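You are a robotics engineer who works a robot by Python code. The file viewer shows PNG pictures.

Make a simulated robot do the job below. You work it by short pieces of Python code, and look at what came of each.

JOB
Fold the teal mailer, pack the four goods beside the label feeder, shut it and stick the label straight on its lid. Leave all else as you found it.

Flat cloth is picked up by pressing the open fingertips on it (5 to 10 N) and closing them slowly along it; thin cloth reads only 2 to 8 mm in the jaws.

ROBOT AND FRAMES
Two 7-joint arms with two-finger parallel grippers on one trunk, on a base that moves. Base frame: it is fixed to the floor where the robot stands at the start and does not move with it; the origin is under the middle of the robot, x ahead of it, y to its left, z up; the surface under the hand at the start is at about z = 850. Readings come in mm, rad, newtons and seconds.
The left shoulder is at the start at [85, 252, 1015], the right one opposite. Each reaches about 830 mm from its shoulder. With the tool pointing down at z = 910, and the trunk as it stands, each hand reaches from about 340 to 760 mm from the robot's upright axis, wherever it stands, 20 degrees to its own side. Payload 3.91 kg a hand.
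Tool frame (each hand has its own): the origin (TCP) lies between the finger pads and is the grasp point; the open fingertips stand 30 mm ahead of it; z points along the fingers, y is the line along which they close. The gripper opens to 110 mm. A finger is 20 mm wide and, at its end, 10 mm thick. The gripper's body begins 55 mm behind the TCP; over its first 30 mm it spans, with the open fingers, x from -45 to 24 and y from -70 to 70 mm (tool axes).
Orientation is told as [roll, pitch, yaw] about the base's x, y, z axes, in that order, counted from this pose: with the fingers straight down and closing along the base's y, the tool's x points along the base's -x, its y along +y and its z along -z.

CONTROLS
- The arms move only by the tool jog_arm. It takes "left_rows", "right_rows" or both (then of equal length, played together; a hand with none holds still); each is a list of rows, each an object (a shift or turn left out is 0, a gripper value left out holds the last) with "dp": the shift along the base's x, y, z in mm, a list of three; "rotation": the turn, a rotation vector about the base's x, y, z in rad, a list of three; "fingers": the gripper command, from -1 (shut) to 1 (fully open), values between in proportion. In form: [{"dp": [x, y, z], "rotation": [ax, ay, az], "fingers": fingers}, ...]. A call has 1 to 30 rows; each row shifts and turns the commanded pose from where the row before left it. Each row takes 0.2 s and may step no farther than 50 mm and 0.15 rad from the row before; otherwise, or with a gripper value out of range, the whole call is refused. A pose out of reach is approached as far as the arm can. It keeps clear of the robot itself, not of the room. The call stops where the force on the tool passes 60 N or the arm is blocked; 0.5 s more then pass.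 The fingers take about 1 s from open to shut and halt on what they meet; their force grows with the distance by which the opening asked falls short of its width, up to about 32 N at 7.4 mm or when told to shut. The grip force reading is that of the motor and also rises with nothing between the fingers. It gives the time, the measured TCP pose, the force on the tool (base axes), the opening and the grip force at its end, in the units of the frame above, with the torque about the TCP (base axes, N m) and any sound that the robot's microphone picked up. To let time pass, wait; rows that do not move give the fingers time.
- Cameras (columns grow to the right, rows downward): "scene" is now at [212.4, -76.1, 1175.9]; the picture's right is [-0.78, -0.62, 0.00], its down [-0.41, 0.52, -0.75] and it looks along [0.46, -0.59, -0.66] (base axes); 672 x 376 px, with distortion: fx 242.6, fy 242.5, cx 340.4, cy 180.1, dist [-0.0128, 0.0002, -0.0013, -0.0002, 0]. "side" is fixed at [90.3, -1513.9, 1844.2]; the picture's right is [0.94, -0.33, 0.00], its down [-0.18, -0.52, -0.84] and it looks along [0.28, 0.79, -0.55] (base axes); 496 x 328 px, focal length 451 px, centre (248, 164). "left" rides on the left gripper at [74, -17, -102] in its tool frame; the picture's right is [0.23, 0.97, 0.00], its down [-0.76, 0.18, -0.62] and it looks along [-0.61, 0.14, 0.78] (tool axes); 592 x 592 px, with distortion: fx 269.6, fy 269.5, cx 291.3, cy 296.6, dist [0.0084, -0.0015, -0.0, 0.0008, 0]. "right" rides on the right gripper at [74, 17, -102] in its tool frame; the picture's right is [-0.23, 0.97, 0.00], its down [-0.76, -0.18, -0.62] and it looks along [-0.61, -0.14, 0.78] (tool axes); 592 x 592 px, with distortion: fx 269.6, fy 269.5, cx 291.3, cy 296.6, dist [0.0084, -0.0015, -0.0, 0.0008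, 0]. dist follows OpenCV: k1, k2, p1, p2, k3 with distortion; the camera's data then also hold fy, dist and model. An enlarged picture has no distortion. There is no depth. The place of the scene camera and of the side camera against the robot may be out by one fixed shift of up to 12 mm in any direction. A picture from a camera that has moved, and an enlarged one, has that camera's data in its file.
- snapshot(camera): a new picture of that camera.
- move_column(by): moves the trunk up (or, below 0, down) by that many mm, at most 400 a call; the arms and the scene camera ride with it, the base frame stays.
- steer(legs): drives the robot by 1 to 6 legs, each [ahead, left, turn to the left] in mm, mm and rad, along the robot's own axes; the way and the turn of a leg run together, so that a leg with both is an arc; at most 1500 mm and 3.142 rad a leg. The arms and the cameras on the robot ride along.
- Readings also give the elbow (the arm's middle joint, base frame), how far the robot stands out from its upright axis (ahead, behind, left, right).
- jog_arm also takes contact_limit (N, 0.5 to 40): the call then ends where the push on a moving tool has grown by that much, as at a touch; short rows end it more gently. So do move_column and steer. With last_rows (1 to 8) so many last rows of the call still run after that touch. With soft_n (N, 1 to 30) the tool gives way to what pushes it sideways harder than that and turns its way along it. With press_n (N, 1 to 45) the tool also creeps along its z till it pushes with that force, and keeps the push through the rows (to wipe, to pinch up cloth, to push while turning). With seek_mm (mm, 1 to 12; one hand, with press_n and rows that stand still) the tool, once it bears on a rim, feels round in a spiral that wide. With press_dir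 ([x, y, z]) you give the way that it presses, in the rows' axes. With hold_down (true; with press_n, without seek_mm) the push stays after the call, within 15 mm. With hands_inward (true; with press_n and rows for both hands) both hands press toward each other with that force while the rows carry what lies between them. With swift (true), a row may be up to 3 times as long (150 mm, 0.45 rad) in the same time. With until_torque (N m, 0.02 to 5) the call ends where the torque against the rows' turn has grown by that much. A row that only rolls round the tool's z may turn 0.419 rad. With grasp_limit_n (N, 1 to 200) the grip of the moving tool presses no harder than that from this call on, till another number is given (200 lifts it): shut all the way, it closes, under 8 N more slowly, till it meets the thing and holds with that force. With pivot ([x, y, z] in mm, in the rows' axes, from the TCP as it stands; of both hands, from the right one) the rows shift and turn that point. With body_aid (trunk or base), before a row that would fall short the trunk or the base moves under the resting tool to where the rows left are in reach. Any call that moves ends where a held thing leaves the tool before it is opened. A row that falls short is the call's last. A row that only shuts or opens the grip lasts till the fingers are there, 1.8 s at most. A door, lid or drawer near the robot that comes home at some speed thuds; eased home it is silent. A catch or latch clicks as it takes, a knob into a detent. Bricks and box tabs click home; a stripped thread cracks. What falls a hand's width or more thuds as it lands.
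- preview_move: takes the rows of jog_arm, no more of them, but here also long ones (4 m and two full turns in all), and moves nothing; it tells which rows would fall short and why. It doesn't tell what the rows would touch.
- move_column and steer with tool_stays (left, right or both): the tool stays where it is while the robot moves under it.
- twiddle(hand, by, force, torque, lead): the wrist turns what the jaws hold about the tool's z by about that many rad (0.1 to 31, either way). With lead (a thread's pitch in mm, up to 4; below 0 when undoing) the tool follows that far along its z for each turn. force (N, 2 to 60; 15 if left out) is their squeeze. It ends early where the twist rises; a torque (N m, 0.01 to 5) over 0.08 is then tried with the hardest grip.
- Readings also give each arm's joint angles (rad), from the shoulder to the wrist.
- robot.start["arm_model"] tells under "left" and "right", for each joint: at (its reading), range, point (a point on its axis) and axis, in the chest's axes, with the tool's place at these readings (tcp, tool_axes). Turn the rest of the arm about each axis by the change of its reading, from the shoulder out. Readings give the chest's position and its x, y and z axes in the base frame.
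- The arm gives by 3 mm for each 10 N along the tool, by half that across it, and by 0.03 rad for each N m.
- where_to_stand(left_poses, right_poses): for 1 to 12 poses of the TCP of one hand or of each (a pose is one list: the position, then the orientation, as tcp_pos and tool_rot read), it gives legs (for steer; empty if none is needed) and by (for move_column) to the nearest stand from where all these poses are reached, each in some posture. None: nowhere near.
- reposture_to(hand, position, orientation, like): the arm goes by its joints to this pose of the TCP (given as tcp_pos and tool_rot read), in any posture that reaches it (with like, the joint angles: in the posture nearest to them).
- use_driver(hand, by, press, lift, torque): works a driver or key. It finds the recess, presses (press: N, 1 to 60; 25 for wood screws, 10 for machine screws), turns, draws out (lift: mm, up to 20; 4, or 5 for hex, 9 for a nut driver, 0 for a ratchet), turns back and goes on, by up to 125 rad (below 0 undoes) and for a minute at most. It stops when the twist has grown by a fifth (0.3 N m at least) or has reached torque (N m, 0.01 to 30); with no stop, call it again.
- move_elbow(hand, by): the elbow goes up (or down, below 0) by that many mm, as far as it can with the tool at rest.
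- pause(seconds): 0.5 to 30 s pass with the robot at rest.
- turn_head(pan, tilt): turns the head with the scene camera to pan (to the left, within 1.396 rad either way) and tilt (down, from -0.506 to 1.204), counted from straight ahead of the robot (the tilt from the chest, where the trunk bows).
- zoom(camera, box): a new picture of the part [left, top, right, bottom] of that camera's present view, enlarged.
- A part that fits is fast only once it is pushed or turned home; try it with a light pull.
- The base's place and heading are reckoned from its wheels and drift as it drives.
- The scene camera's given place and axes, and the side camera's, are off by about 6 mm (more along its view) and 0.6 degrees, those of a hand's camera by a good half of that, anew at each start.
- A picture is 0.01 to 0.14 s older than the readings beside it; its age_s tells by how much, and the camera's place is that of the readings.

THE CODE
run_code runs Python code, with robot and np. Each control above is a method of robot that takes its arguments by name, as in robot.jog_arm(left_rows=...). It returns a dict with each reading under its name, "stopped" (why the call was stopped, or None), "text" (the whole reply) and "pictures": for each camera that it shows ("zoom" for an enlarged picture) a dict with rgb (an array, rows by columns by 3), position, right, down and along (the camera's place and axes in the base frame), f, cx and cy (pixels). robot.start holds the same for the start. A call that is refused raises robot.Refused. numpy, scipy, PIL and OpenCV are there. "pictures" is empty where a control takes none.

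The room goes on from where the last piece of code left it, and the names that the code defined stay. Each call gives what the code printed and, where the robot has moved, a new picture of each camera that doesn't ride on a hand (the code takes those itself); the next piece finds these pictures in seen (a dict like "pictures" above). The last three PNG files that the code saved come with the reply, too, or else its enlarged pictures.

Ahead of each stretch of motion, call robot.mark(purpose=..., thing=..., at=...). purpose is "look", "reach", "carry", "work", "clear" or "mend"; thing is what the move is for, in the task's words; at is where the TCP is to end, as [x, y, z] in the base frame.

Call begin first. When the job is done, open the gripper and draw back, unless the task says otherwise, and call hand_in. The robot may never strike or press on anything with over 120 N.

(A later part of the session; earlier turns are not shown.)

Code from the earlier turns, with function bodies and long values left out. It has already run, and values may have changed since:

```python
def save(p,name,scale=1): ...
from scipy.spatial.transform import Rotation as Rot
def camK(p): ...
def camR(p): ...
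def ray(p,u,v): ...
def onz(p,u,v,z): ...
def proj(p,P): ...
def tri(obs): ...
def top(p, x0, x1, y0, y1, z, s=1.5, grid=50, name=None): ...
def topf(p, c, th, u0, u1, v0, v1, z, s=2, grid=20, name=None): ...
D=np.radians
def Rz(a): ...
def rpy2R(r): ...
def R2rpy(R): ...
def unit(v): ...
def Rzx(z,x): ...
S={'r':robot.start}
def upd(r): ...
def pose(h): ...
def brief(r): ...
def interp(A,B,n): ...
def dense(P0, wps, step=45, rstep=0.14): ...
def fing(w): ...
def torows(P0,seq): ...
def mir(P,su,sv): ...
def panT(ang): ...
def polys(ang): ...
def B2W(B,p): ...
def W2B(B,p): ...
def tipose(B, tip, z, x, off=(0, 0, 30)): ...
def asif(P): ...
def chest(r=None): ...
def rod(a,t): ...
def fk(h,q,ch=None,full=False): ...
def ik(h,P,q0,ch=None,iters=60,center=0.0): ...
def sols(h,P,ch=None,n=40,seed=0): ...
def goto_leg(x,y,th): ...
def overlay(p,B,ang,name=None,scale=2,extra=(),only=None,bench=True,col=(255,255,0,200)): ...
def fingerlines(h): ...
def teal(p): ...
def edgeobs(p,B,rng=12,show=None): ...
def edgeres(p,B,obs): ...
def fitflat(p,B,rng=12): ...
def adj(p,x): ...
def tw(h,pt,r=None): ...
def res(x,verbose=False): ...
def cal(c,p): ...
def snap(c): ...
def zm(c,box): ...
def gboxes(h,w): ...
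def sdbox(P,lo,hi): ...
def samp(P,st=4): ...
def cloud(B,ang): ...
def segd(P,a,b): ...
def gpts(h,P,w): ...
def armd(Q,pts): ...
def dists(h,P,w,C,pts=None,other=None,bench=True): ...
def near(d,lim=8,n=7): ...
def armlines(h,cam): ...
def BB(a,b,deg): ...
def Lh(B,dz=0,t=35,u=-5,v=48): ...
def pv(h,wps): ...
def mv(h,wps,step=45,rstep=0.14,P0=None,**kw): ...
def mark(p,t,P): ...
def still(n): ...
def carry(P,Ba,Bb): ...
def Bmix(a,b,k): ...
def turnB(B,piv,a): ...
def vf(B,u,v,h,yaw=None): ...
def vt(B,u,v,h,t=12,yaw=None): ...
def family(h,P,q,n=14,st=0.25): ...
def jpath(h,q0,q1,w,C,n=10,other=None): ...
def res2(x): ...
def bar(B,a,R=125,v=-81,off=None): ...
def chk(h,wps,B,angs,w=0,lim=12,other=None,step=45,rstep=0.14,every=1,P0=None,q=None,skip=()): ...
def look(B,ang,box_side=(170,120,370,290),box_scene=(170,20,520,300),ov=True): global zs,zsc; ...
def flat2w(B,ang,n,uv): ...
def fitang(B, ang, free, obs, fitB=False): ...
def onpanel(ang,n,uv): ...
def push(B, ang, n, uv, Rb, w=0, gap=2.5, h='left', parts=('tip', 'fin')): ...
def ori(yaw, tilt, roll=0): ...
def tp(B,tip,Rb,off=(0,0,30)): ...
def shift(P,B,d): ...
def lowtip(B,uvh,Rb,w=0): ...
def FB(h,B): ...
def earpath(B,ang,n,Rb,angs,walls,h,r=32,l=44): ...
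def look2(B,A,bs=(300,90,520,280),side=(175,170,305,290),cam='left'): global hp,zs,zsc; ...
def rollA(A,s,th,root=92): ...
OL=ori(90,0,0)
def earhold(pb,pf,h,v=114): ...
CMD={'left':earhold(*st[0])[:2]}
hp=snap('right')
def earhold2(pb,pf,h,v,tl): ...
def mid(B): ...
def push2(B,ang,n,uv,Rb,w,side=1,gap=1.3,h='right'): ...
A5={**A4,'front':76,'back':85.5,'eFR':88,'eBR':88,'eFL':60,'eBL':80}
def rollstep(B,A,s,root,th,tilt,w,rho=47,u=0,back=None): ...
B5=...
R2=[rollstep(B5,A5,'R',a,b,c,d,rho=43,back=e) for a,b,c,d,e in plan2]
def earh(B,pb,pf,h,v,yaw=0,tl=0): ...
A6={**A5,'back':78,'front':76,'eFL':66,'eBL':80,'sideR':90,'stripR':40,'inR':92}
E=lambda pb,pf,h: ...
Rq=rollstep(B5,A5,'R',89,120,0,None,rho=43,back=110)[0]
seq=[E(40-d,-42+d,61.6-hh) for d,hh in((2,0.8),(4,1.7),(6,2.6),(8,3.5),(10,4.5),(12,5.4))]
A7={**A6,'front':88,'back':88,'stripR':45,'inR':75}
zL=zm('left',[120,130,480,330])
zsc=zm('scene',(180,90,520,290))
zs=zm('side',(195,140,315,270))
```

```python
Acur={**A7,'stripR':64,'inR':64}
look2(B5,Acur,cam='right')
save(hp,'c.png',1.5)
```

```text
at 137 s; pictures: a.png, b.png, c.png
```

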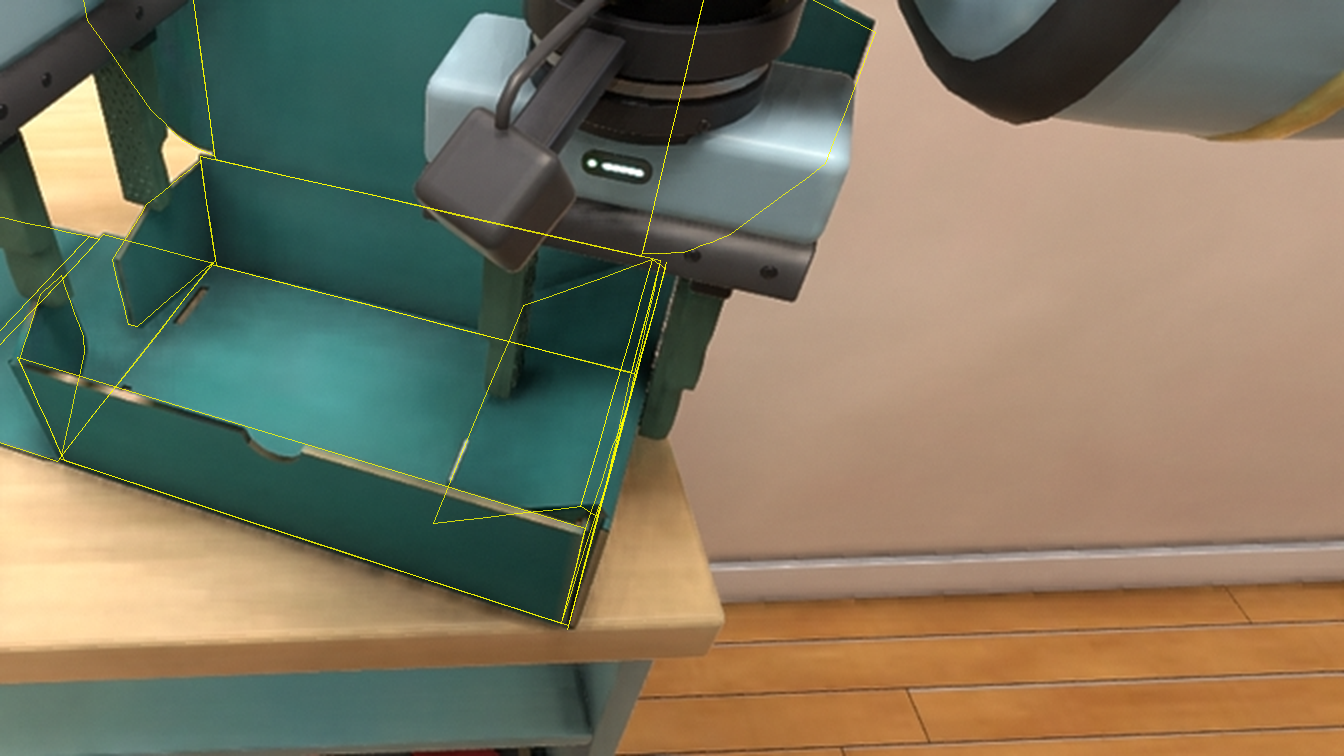

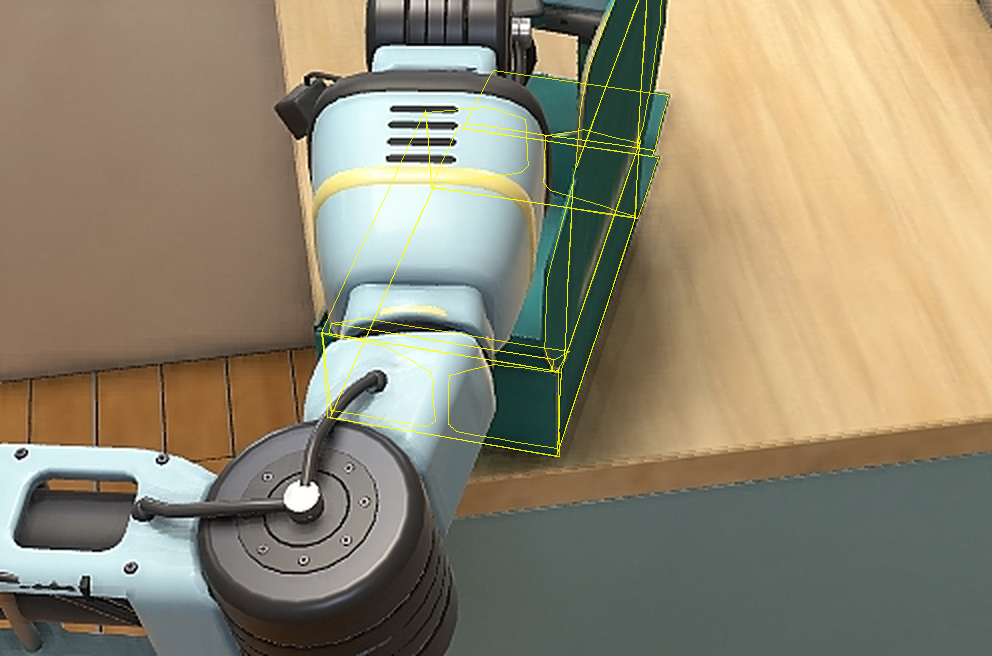

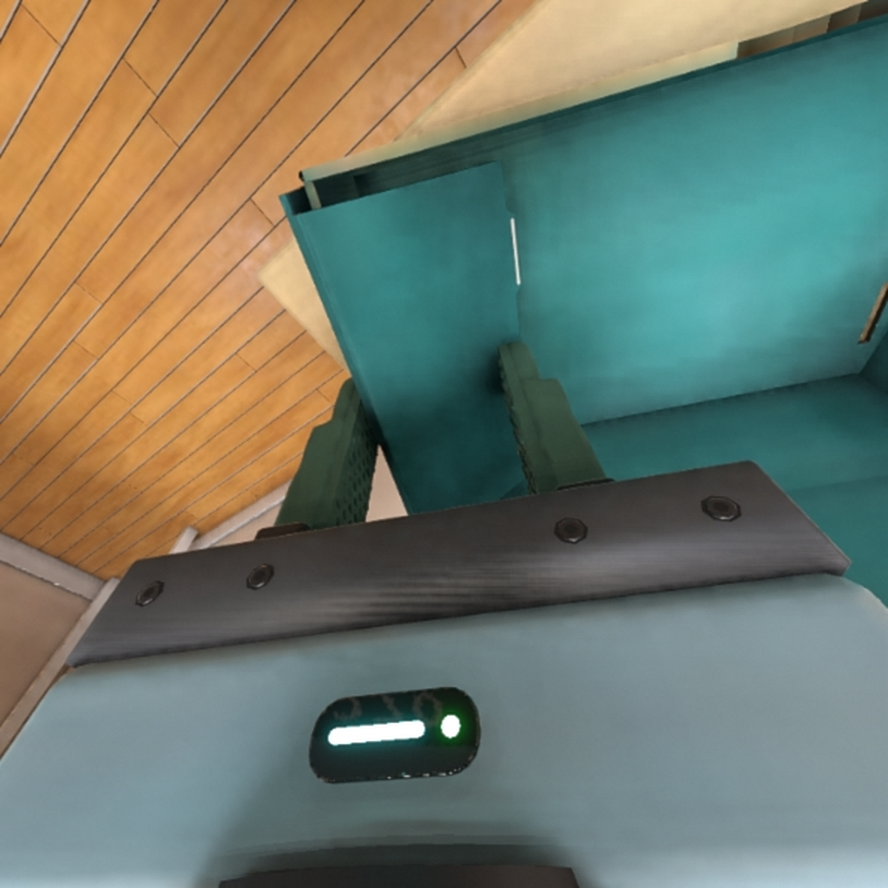

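```python
mark('work','right side wall of the mailer',R2[-1][0])
r=mv('right',[x[0] for x in R2[2:6]],P0=Rq[:2],step=5,contact_limit=14)
print(FB('right',B5),FB('left',B5)); 
P=pose('right'); print(W2B(B5,P[0]+P[1]@[0,0,30]).round(1))
look2(B5,R2[5][1],cam='right'); save(hp,'c.png',1.5)
```

```text
t 138.3 stopped: None
  left [479.8, -354.5, 941.2] [-0.003, 0.0, 0.919] F [-0.1, 0.4, 7.4] T [-0.02, 0.0, -0.01] w 57.5 g 0.0 el [339.3, -79.1, 1153.9] q [2.66, 0.36, -1.93, 1.48, -1.11, 1.45, -1.04]
  right [362.0, -530.7, 907.4] [-0.003, -0.003, -0.581] F [-1.1, -0.6, 2.3] T [0.01, -0.05, 0.01] w 26.1 g 0.9 el [231.6, -800.7, 1040.4] q [2.24, 0.5, -1.4, 1.87, 1.68, -1.75, 1.8]
  > right joints allow a turn about the tool's z of: [1.222, -4.712]
[-0.6 -1.1  2.3] [-0.3  0.3  7.4]
[ -2.2 -96.7  25.4]
at 138 s; pictures: scene, side, a.png, b.png, c.png
```

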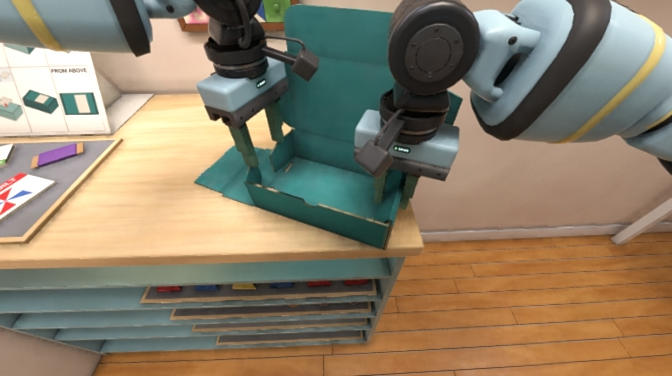

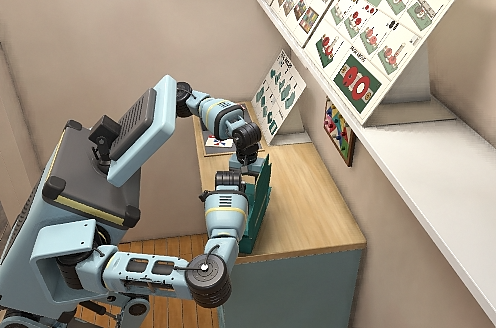

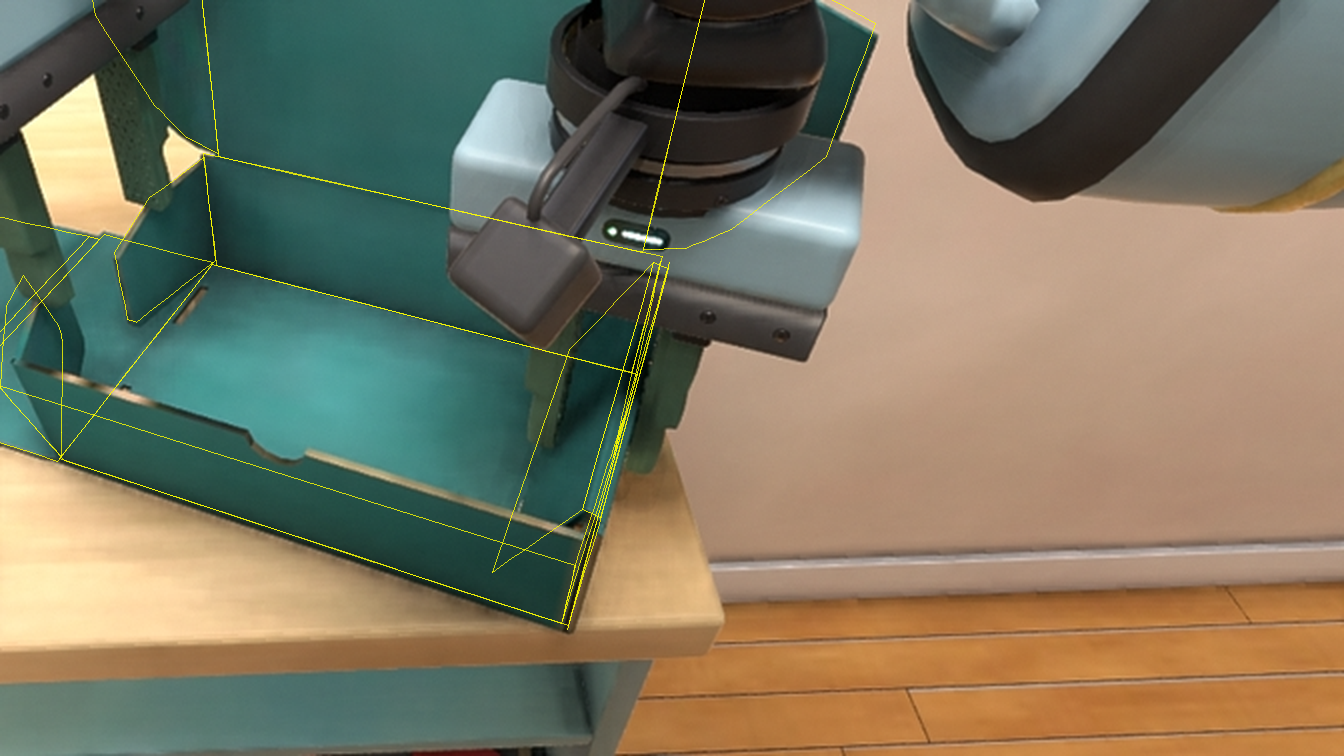

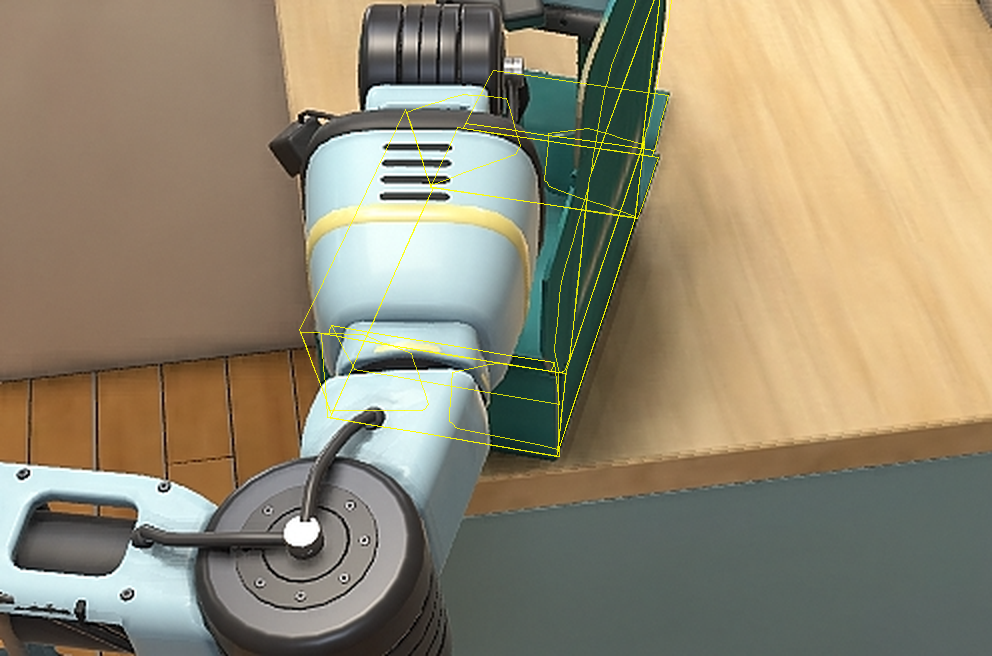

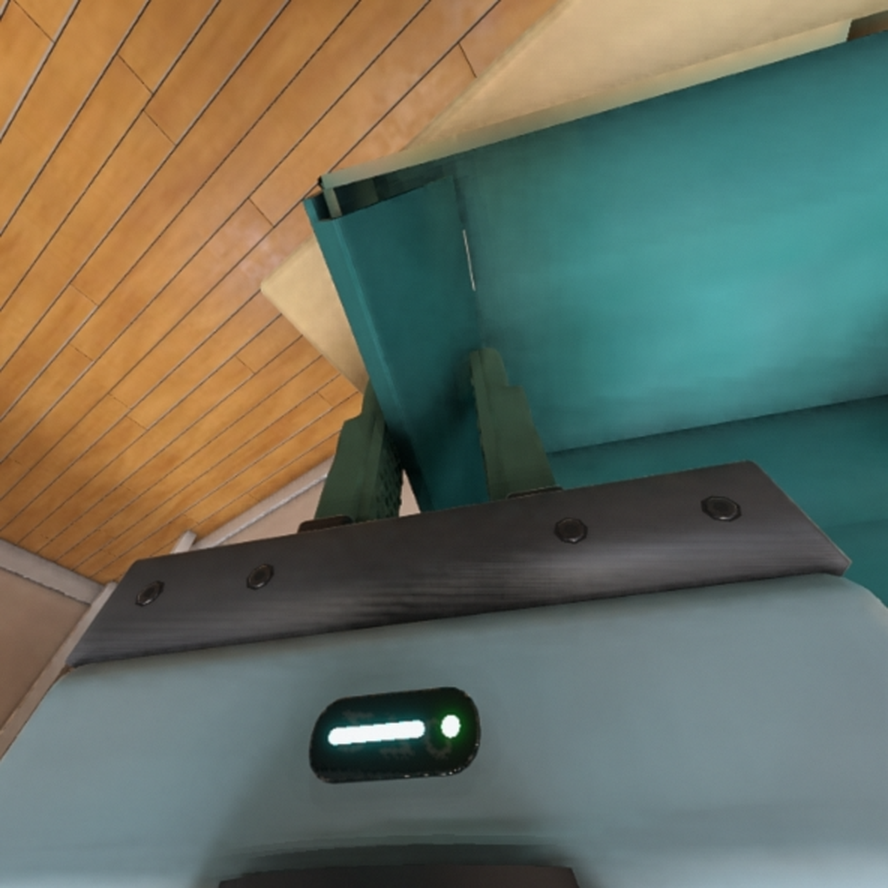

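```python
Rb=ori(90,0,90)
print(np.abs(Rz(B5[3])@Rb-R2[5][0][1]).max())
E1=(*tp(B5,(1,-101.0,19.5),Rb),12.5); E2=(*tp(B5,(1,-102.2,19),Rb),8.0)
r=mv('right',[R2[6][0],R2[7][0],E1,E2],P0=R2[5][0][:2],step=5,contact_limit=14)
print(r if r else '', FB('right',B5),FB('left',B5)); print(S['r']['text'][-900:])
P=pose('right'); print(W2B(B5,P[0]+P[1]@[0,0,30]).round(1))
A8={**A7,'sideR':90,'stripR':90,'inR':90}
look2(B5,A8,cam='right'); save(hp,'c.png',1.5)
```

```text
0.0
t 139.3 stopped: None
  left [479.7, -354.4, 941.1] [-0.004, 0.0, 0.919] F [0.3, 0.2, 7.0] T [-0.01, -0.01, 0.02] w 57.4 g 0.0 el [339.3, -79.1, 1153.9] q [2.66, 0.37, -1.93, 1.49, -1.11, 1.45, -1.04]
  right [360.9, -535.2, 902.6] [-0.003, 0.002, -0.58] F [-1.8, 2.6, 0.9] T [0.14, -0.08, 0.01] w 10.3 g 8.9 el [228.6, -807.7, 1036.2] q [2.23, 0.52, -1.4, 1.88, 1.68, -1.75, 1.79]
  > right joints allow a turn about the tool's z of: [1.222, -4.712]
{'stopped': None, 'text': "time_s: 139.3\nleft_tcp_pos: [479.7, -354.4, 941.1]\nleft_tool_rot: [-0.004, 0.0, 0.919]\nleft_force: [0.3, 0.2, 7.0]\nleft_ft_torque: [-0.01, -0.01, 0.02]\nleft_width: 57.4\nleft_grip_force: 0.0\nleft_joint angles: [2.662, 0.367, -1.93, 1.487, -1.108, 1.449, -1.04]\nleft_elbow: [339.3, -79.1, 1153.9]\nright_tcp_pos: [360.9, -535.2, 902.6]\nright_tool_rot: [-0.003, 0.002, -0.58]\nright_force: [-1.8, 2.6, 0.9]\nright_ft_torque: [0.14, -0.08, 0.01]\nright_width: 10.3\nright_grip_force: 8.9\nright_joint angles: [2.232, 0.518, -1.398, 1.885, 1.679, -1.749, 1.791]\nright_elbow: [228.6, -807.7, 1036.2]\nright joints allow a turn about the tool's z of: [1.222, -4.712]\ntrunk travel left (down, up): [-274.0, 240.0]\nrobot x, y, heading: [-89.1, -353.3, -0.167]\nstands out: [620.0, 319.0, 421.0, 456.0]\nchest position: [-22.6, -368.5, 1026.4]\nchest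 axes: [[0.8085, -0.1387, -0.5719], [0.1691, 0.9856, 0.0], [0.5637, -0.0968, 0.8203]]\nhead pan, tilt: [-0.051, 0.799]", 'time_s': 139.3, 'left_tcp_pos': [479.7, -354.4, 941.1], 'left_tool_rot': [-0.004, 0.0, 0.919], 'left_force': [0.3, 0.2, 7.0], 'left_ft_torque': [-0.01, -0.01, 0.02], 'left_width': 57.4, 'left_grip_force': 0.0, 'left_joint angles': [2.662, 0.367, -1.93, 1.487, -1.108, 1.449, -1.04], 'left_elbow': [339.3, -79.1, 1153.9], 'right_tcp_pos': [360.9, -535.2, 902.6], 'right_tool_rot': [-0.003, 0.002, -0.58], 'right_force': [-1.8, 2.6, 0.9], 'right_ft_torque': [0.14, -0.08, 0.01], 'right_width': 10.3, 'right_grip_force': 8.9, 'right_joint angles': [2.232, 0.518, -1.398, 1.885, 1.679, -1.749, 1.791], 'right_elbow': [228.6, -807.7, 1036.2], "right joints allow a turn about the tool's z of": [1.222, -4.712], 'trunk travel left (down, up)': [-274.0, 240.0], 'robot x, y, heading': [-89.1, -353.3, -0.167], 'stands out': [620.0, 319.0, 421.0, 456.0], 'chest position': [-22.6, -368.5, 1026.4], 'chest axes': [[0.8085, -0.1387, -0.5719], [0.1691, 0.9856, 0.0], [0.5637, -0.0968, 0.8203]], 'head pan, tilt': [-0.051, 0.799], 'pictures': {}} [-2.9  1.2  0.9] [0.1 0.3 7. ]
.1]
left_tool_rot: [-0.004, 0.0, 0.919]
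left_force: [0.3, 0.2, 7.0]
left_ft_torque: [-0.01, -0.01, 0.02]
left_width: 57.4
left_grip_force: 0.0
left_joint angles: [2.662, 0.367, -1.93, 1.487, -1.108, 1.449, -1.04]
left_elbow: [339.3, -79.1, 1153.9]
right_tcp_pos: [360.9, -535.2, 902.6]
right_tool_rot: [-0.003, 0.002, -0.58]
right_force: [-1.8, 2.6, 0.9]
right_ft_torque: [0.14, -0.08, 0.01]
right_width: 10.3
right_grip_force: 8.9
right_joint angles: [2.232, 0.518, -1.398, 1.885, 1.679, -1.749, 1.791]
right_elbow: [228.6, -807.7, 1036.2]
right joints allow a turn about the tool's z of: [1.222, -4.712]
trunk travel left (down, up): [-274.0, 240.0]
robot x, y, heading: [-89.1, -353.3, -0.167]
stands out: [620.0, 319.0, 421.0, 456.0]
chest position: [-22.6, -368.5, 1026.4]
chest axes: [[0.8085, -0.1387, -0.5719], [0.1691, 0.9856, 0.0], [0.5637, -0.0968, 0.8203]]
head pan, tilt: [-0.051, 0.799]
[  -0.9 -101.1   20.6]
at 140 s; pictures: scene, side, a.png, b.png, c.png
```

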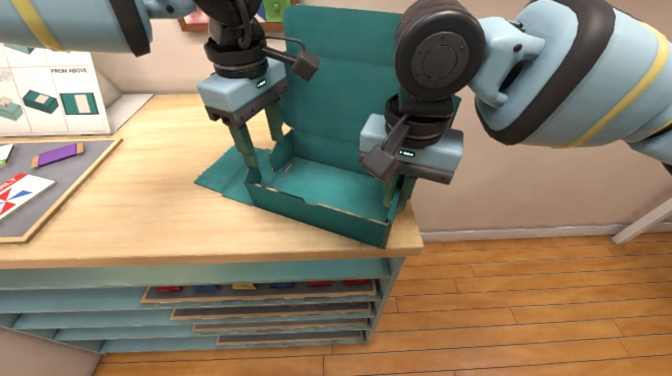

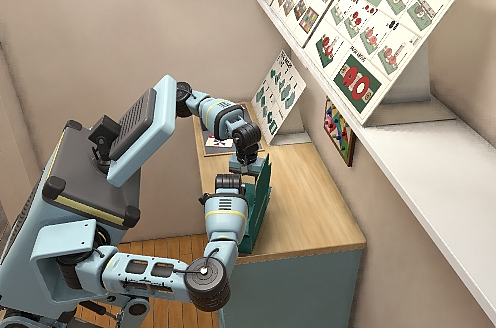

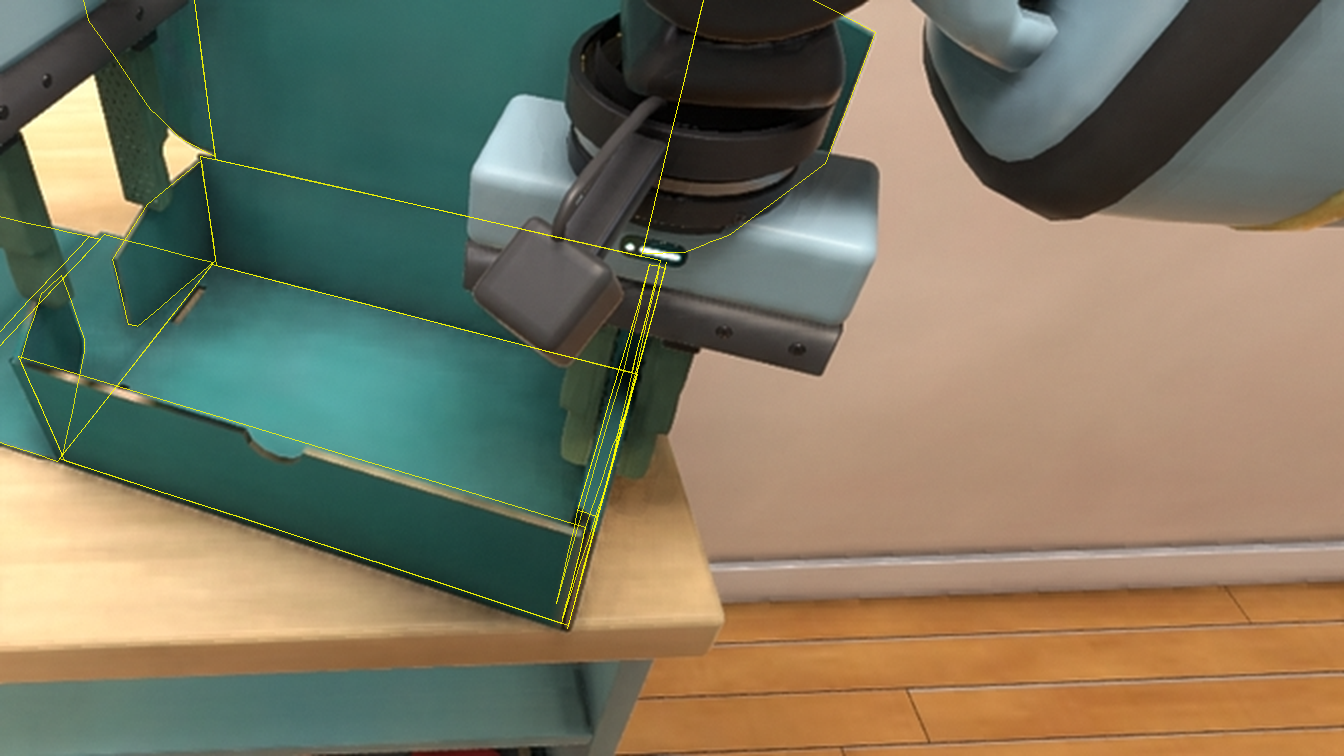

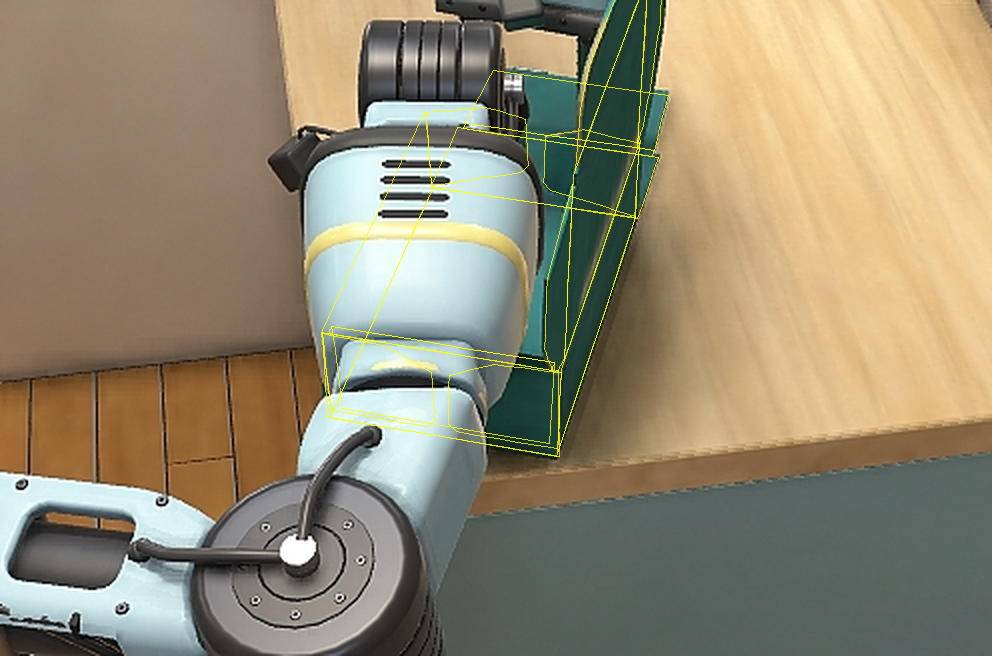

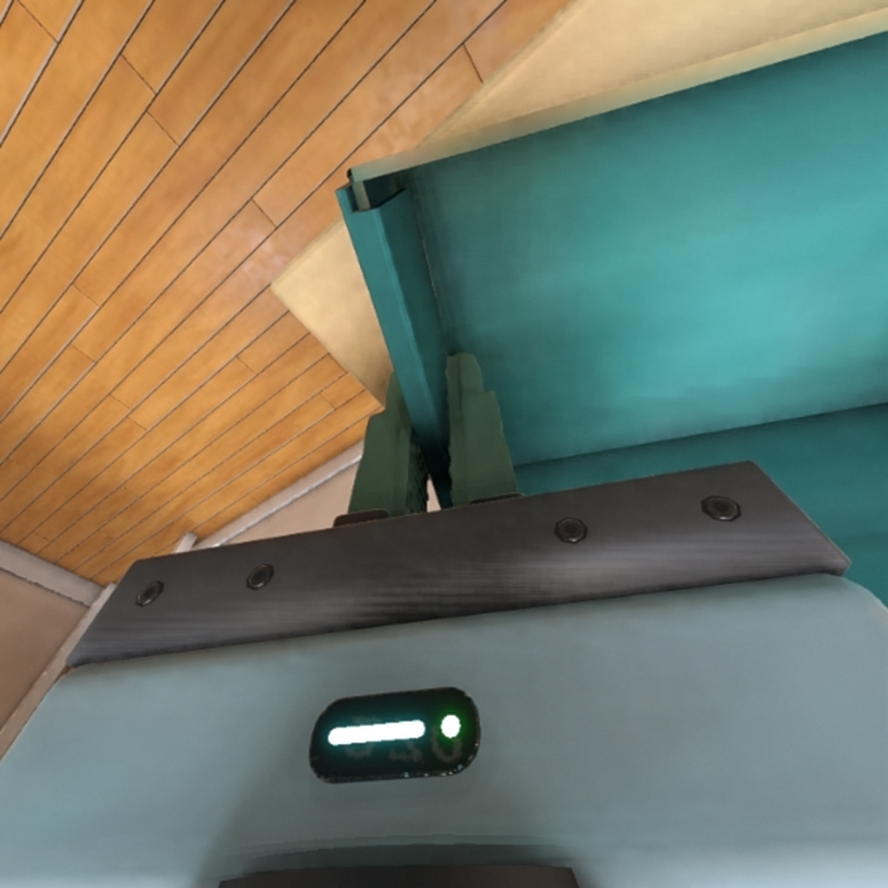

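```python
z=zm('right',(205,95,345,265)); save(z,'a.png',1.5)
```

```text
at 140 s; pictures: a.png
```

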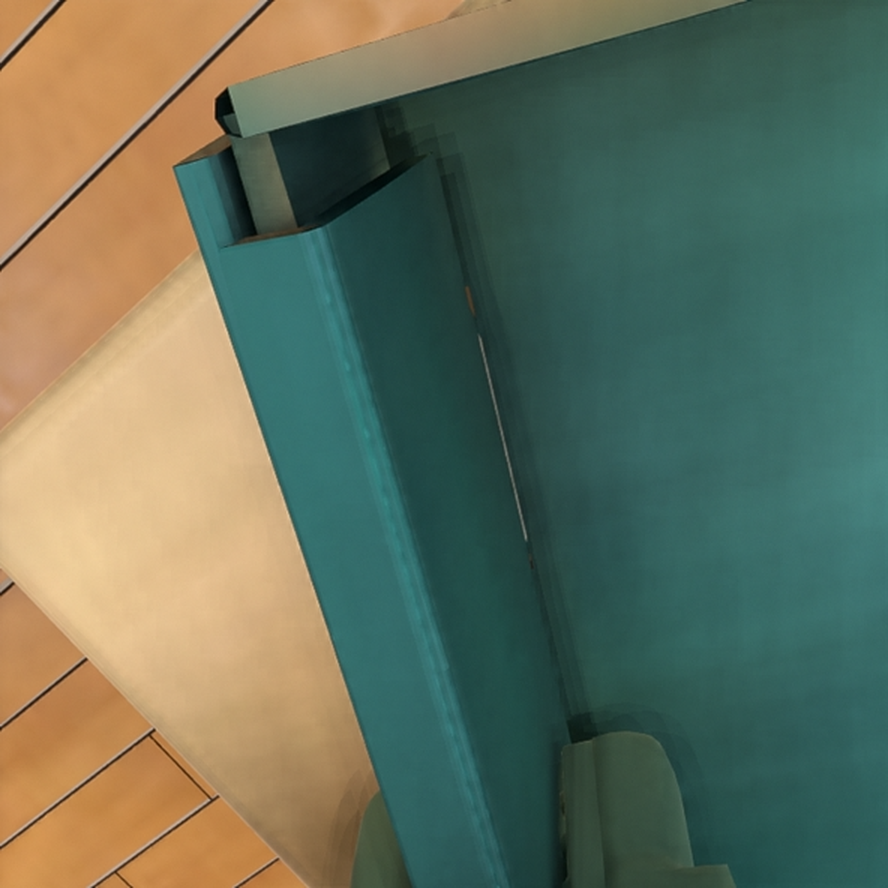

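```python
E3=(*tp(B5,(1,-102.4,19),Rb),3.0)
E4=(*tp(B5,(1,-102.4,16.5),Rb),3.0)
r=mv('right',[E3,E3,E4],P0=E2[:2],step=5)
print(FB('right',B5),FB('left',B5))
P=pose('right'); print(W2B(B5,P[0]+P[1]@[0,0,30]).round(1))
z=zm('right',(205,95,345,265)); save(z,'a.png',1.5)
```

```text
t 140.9 stopped: None
  left [479.6, -354.3, 941.1] [-0.004, 0.0, 0.921] F [-0.1, 0.2, 8.1] T [0.01, -0.01, 0.04] w 57.4 g 0.1 el [339.3, -79.1, 1153.9] q [2.66, 0.36, -1.93, 1.49, -1.11, 1.45, -1.04]
  right [361.1, -536.3, 901.5] [-0.006, 0.005, -0.576] F [-0.1, 2.2, 6.5] T [0.05, 0.02, -0.05] w 8.4 g 19.4 el [226.5, -810.6, 1034.6] q [2.23, 0.52, -1.4, 1.88, 1.68, -1.75, 1.78]
  > right joints allow a turn about the tool's z of: [1.222, -4.712]
[-1.3  1.8  6.5] [-0.2  0.1  8.1]
[  -0.2 -102.    19.5]
at 141 s; pictures: scene, side, a.png
```

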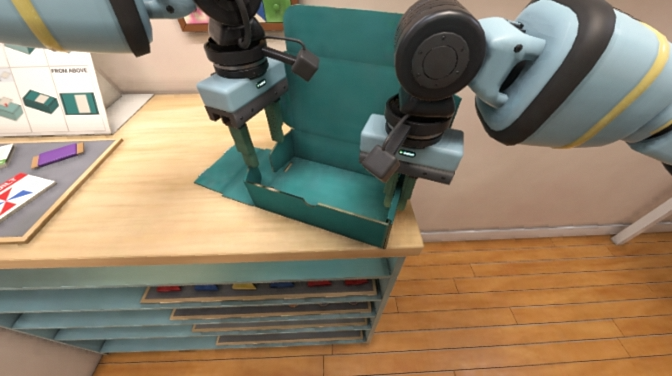

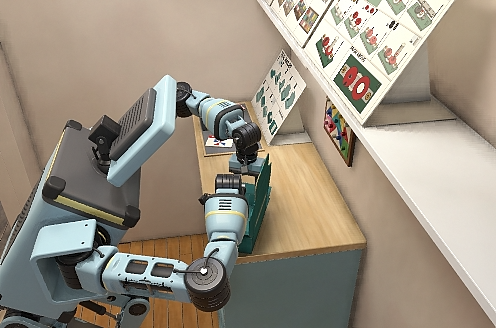

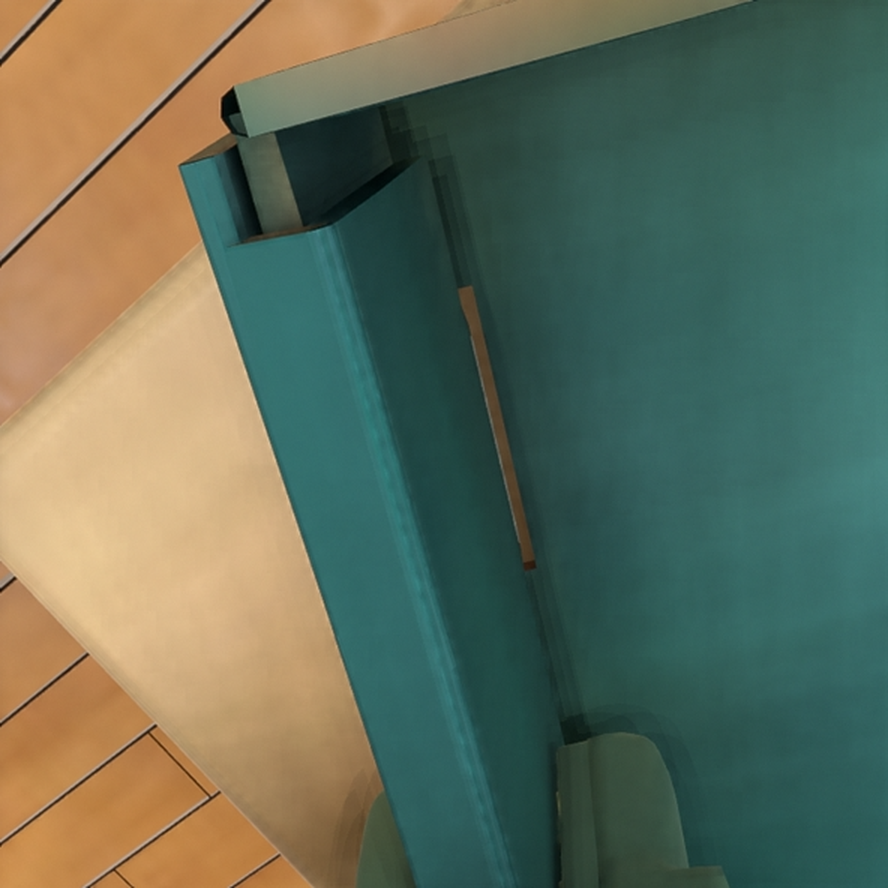

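```python
rows=[{'fingers':-1}]+still(3)
r=brief(robot.jog_arm(right_rows=rows,press_n=16,press_dir=[0,0,-1]))
print(FB('right',B5),FB('left',B5))
P=pose('right'); print(W2B(B5,P[0]+P[1]@[0,0,30]).round(1))
z=zm('right',(205,95,345,265)); save(z,'a.png',1.5)
```

```text
t 142.4 stopped: None
  left [479.6, -354.3, 941.1] [-0.004, 0.0, 0.921] F [1.9, -0.5, 6.7] T [0.03, -0.03, 0.03] w 57.4 g 0.1 el [339.3, -79.1, 1153.9] q [2.66, 0.36, -1.93, 1.48, -1.11, 1.45, -1.04]
  right [361.1, -536.3, 901.4] [-0.006, 0.003, -0.576] F [-0.6, 1.1, 16.2] T [0.14, 0.12, 0.01] w 8.3 g 31.7 el [226.9, -805.5, 1035.4] q [2.23, 0.52, -1.4, 1.88, 1.68, -1.75, 1.78]
  > right joints allow a turn about the tool's z of: [1.222, -4.712]
[-1.1  0.6 16.2] [1.9 0.6 6.7]
[-1.00e-01 -1.02e+02  1.94e+01]
at 142 s; pictures: scene, side, a.png
```

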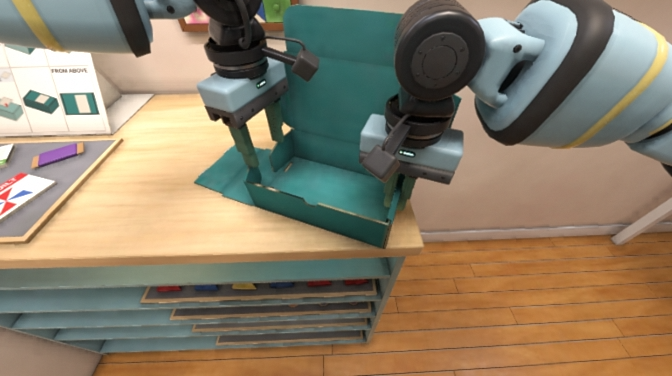

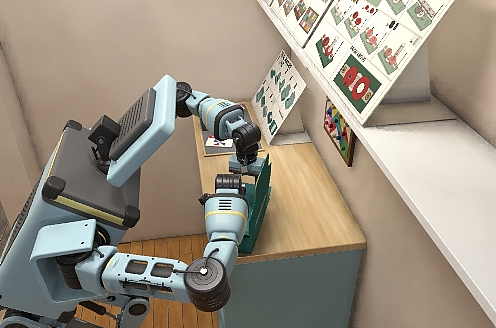

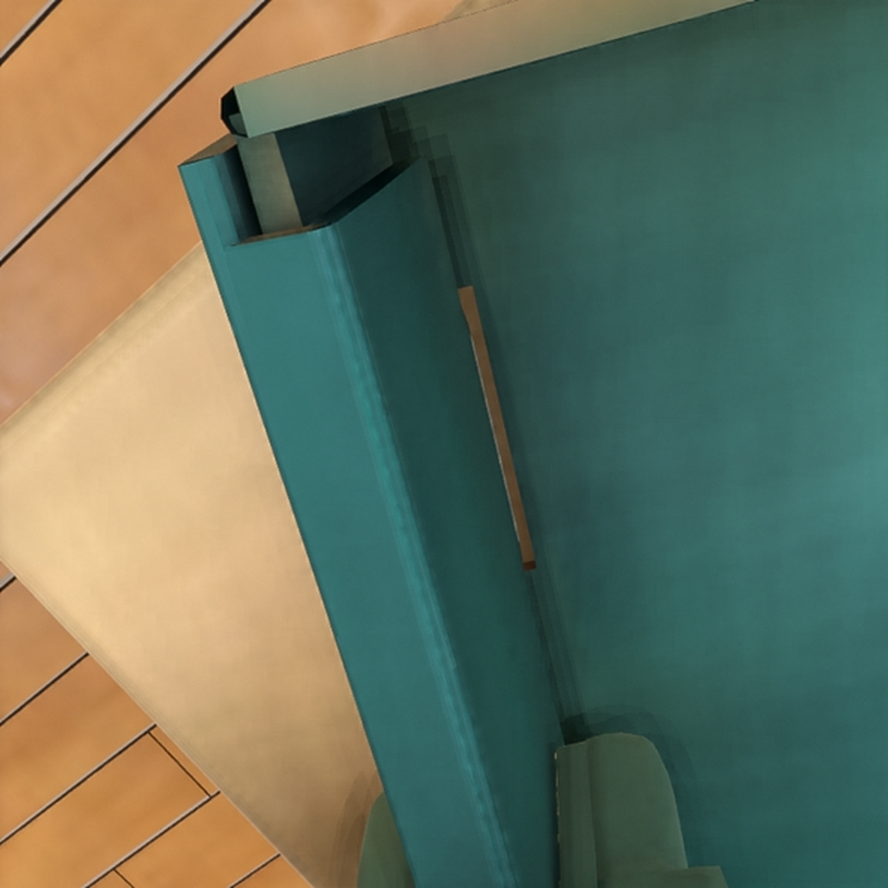

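```python
A8={**A7,'front':85,'sideR':90,'stripR':90,'inR':90}
z1=zm('right',(225,100,305,215)); save(z1,'a.png',1.6)
z2=zm('scene',(365,190,425,250)); save(z2,'b.png',2)
z3=snap('left'); save(z3,'c.png',1.5)
print(z1['rgb'].shape,z2['rgb'].shape); print(S['r']['text'])
```

```text
(592, 592, 3) (378, 672, 3)
time_s: 142.4
left_tcp_pos: [479.6, -354.3, 941.1]
left_tool_rot: [-0.004, 0.0, 0.921]
left_force: [1.9, -0.5, 6.7]
left_mean force: [1.52, -0.46, 7.42]
left_ft_torque: [0.03, -0.03, 0.03]
left_width: 57.4
left_grip_force: 0.1
left_joint angles: [2.662, 0.365, -1.93, 1.485, -1.108, 1.449, -1.04]
left_elbow: [339.3, -79.1, 1153.9]
right_tcp_pos: [361.1, -536.3, 901.4]
right_tool_rot: [-0.006, 0.003, -0.576]
right_force: [-0.6, 1.1, 16.2]
right_mean force: [-1.48, 1.21, 15.82]
right_ft_torque: [0.14, 0.12, 0.01]
right_width: 8.3
right_grip_force: 31.7
right_joint angles: [2.227, 0.52, -1.396, 1.883, 1.677, -1.751, 1.784]
right_elbow: [226.9, -805.5, 1035.4]
right joints allow a turn about the tool's z of: [1.222, -4.712]
trunk travel left (down, up): [-274.0, 240.0]
robot x, y, heading: [-89.1, -353.3, -0.167]
stands out: [620.0, 320.0, 421.0, 456.0]
chest position: [-23.1, -368.2, 1026.5]
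chest axes: [[0.8088, -0.139, -0.5715], [0.1692, 0.9856, -0.0002], [0.5633, -0.0966, 0.8206]]
head pan, tilt: [-0.051, 0.799]
at 142 s; pictures: a.png, b.png, c.png
```

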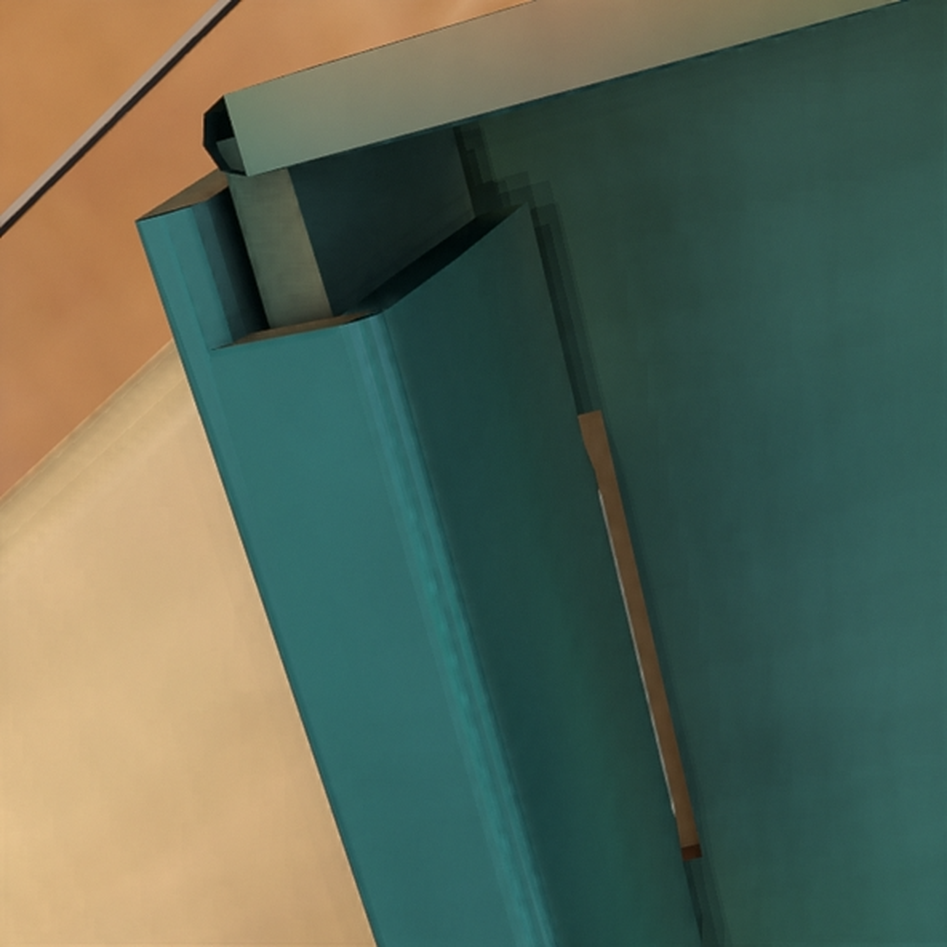

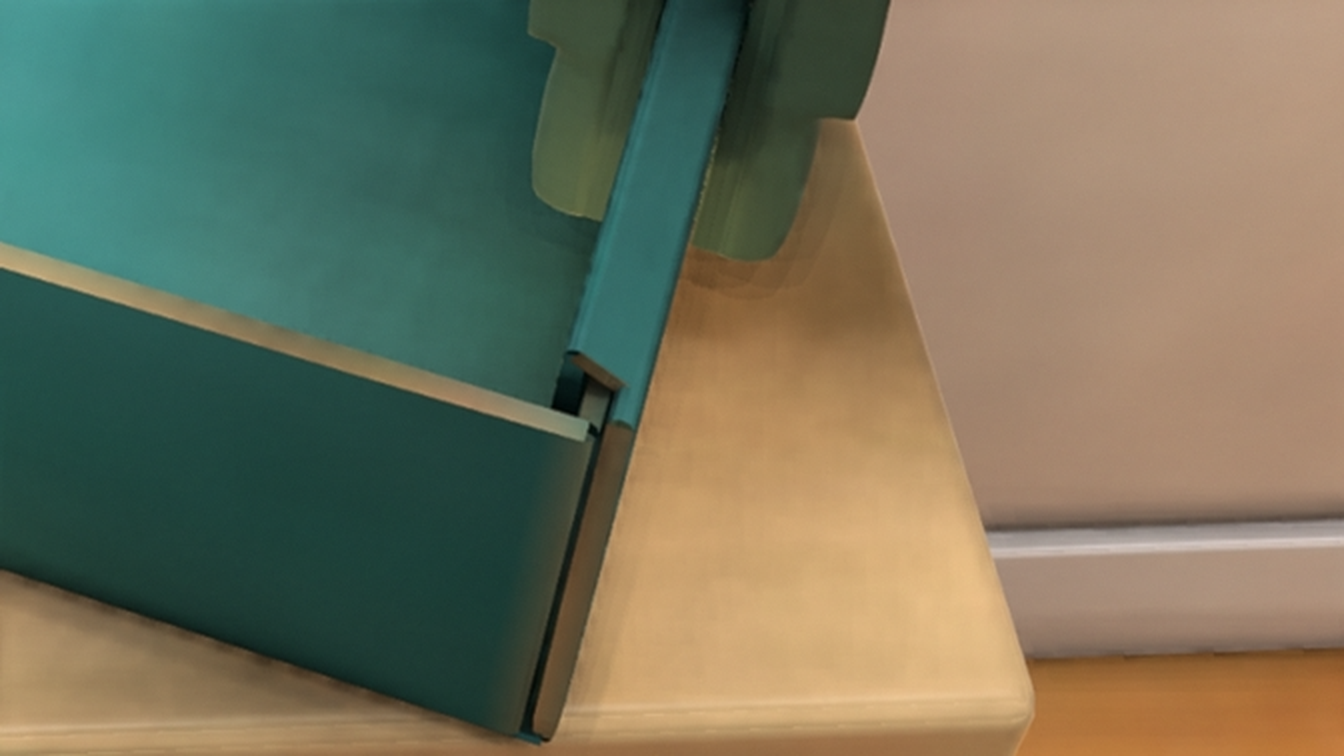

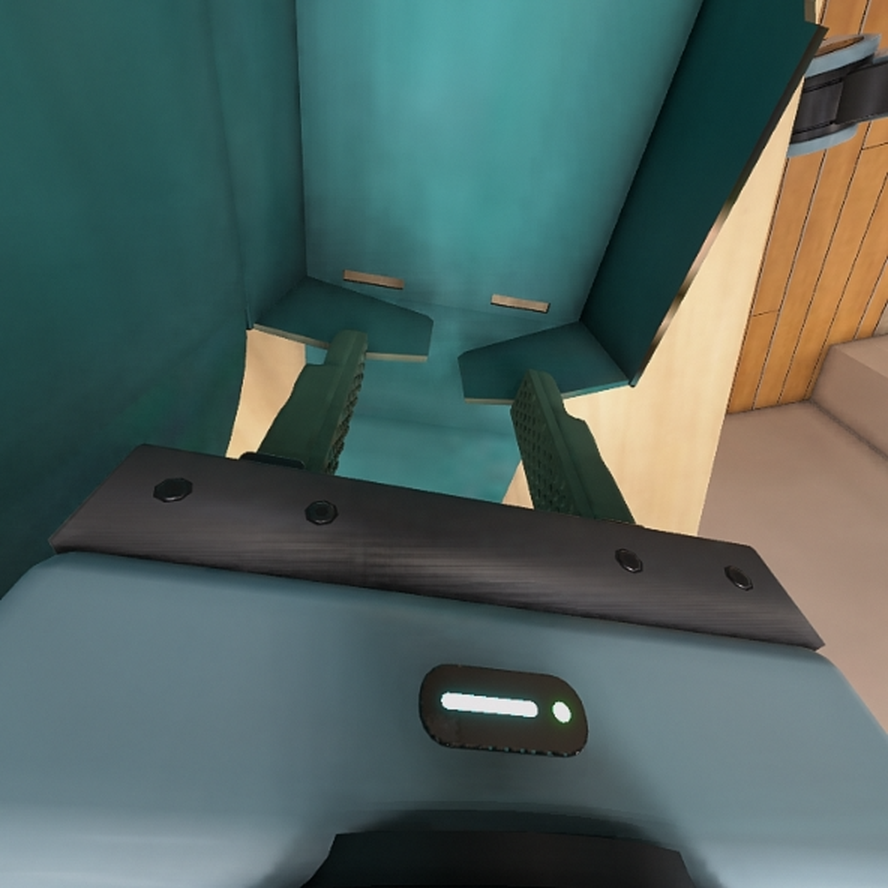

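```python
A9={**A7,'front':85,'sideR':90,'stripR':58,'inR':122}
Pm=pose('right'); Pc=(Pm[0]+[0,0,-4.5],Pm[1])
def lean(B,s,ph,ut,ht,w,v=102.2): 
    sg=1 if s=='L' else -1
    return (*tp(B,(ut,sg*v,ht),ori(0,ph,0)),w)
LW=[(Pc[0],Pc[1],12.0),lean(B5,'R',15,12,18,12),lean(B5,'R',30,24,21,12),lean(B5,'R',45,36,26,12)]
chk('right',LW[1:]+[lean(B5,'R',45,36,20,9)],B5,A9,w=12,lim=25,P0=Pc,skip=('tip','fin'))
pv('right',LW[1:])
print(gboxes('right',12))
```

```text
1 [   6. -102.   16.] q [2.2, 0.5, -1.4, 1.9, 1.6, -1.7, 1.8]  
2 [  12. -102.   18.] q [2.3, 0.5, -1.5, 2.0, 1.5, -1.8, 1.9]  
3 [  18. -102.   19.] q [2.3, 0.5, -1.5, 2.1, 1.4, -1.8, 1.9]  body/stripR:22 body/inR:22
4 [  24. -102.   21.] q [2.3, 0.5, -1.6, 2.1, 1.2, -1.8, 2.0]  body/stripR:16 body/inR:16 body/sideR:19 body/eFR:21
5 [  30. -102.   23.] q [2.3, 0.4, -1.6, 2.2, 1.1, -1.8, 2.1]  body/stripR:10 body/inR:10 body/sideR:13 body/eFR:15
6 [  36. -102.   26.] q [2.4, 0.4, -1.7, 2.2, 1.0, -1.9, 2.1]  body/stripR:3 body/inR:3 body/sideR:6 body/eFR:8 cam/front:17 cam/eFR:18
7 [  36. -102.   20.] q [2.3, 0.4, -1.7, 2.2, 1.0, -1.9, 2.1]  body/stripR:-2 body/inR:-2 body/sideR:-0 body/eFR:2 cam/front:13 cam/eFR:14
{'tip+': ((-10, 6.0, 5), (10, 16.0, 30)), 'fin+': ((-11, 6.0, -55), (11, 21.0, 5)), 'tip-': ((-10, -16.0, 5), (10, -6.0, 30)), 'fin-': ((-11, -21.0, -55), (11, -6.0, 5)), 'body': ((-24, -60, -112), (24, 60, -55)), 'box': ((-45, -32, -120), (-24, 32, -65)), 'neck': ((-42, -42, -155), (42, 42, -112)), 'cam': ((24, -5, -125), (92, 39, -88))}
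at 142 s; pictures: scene, side
```

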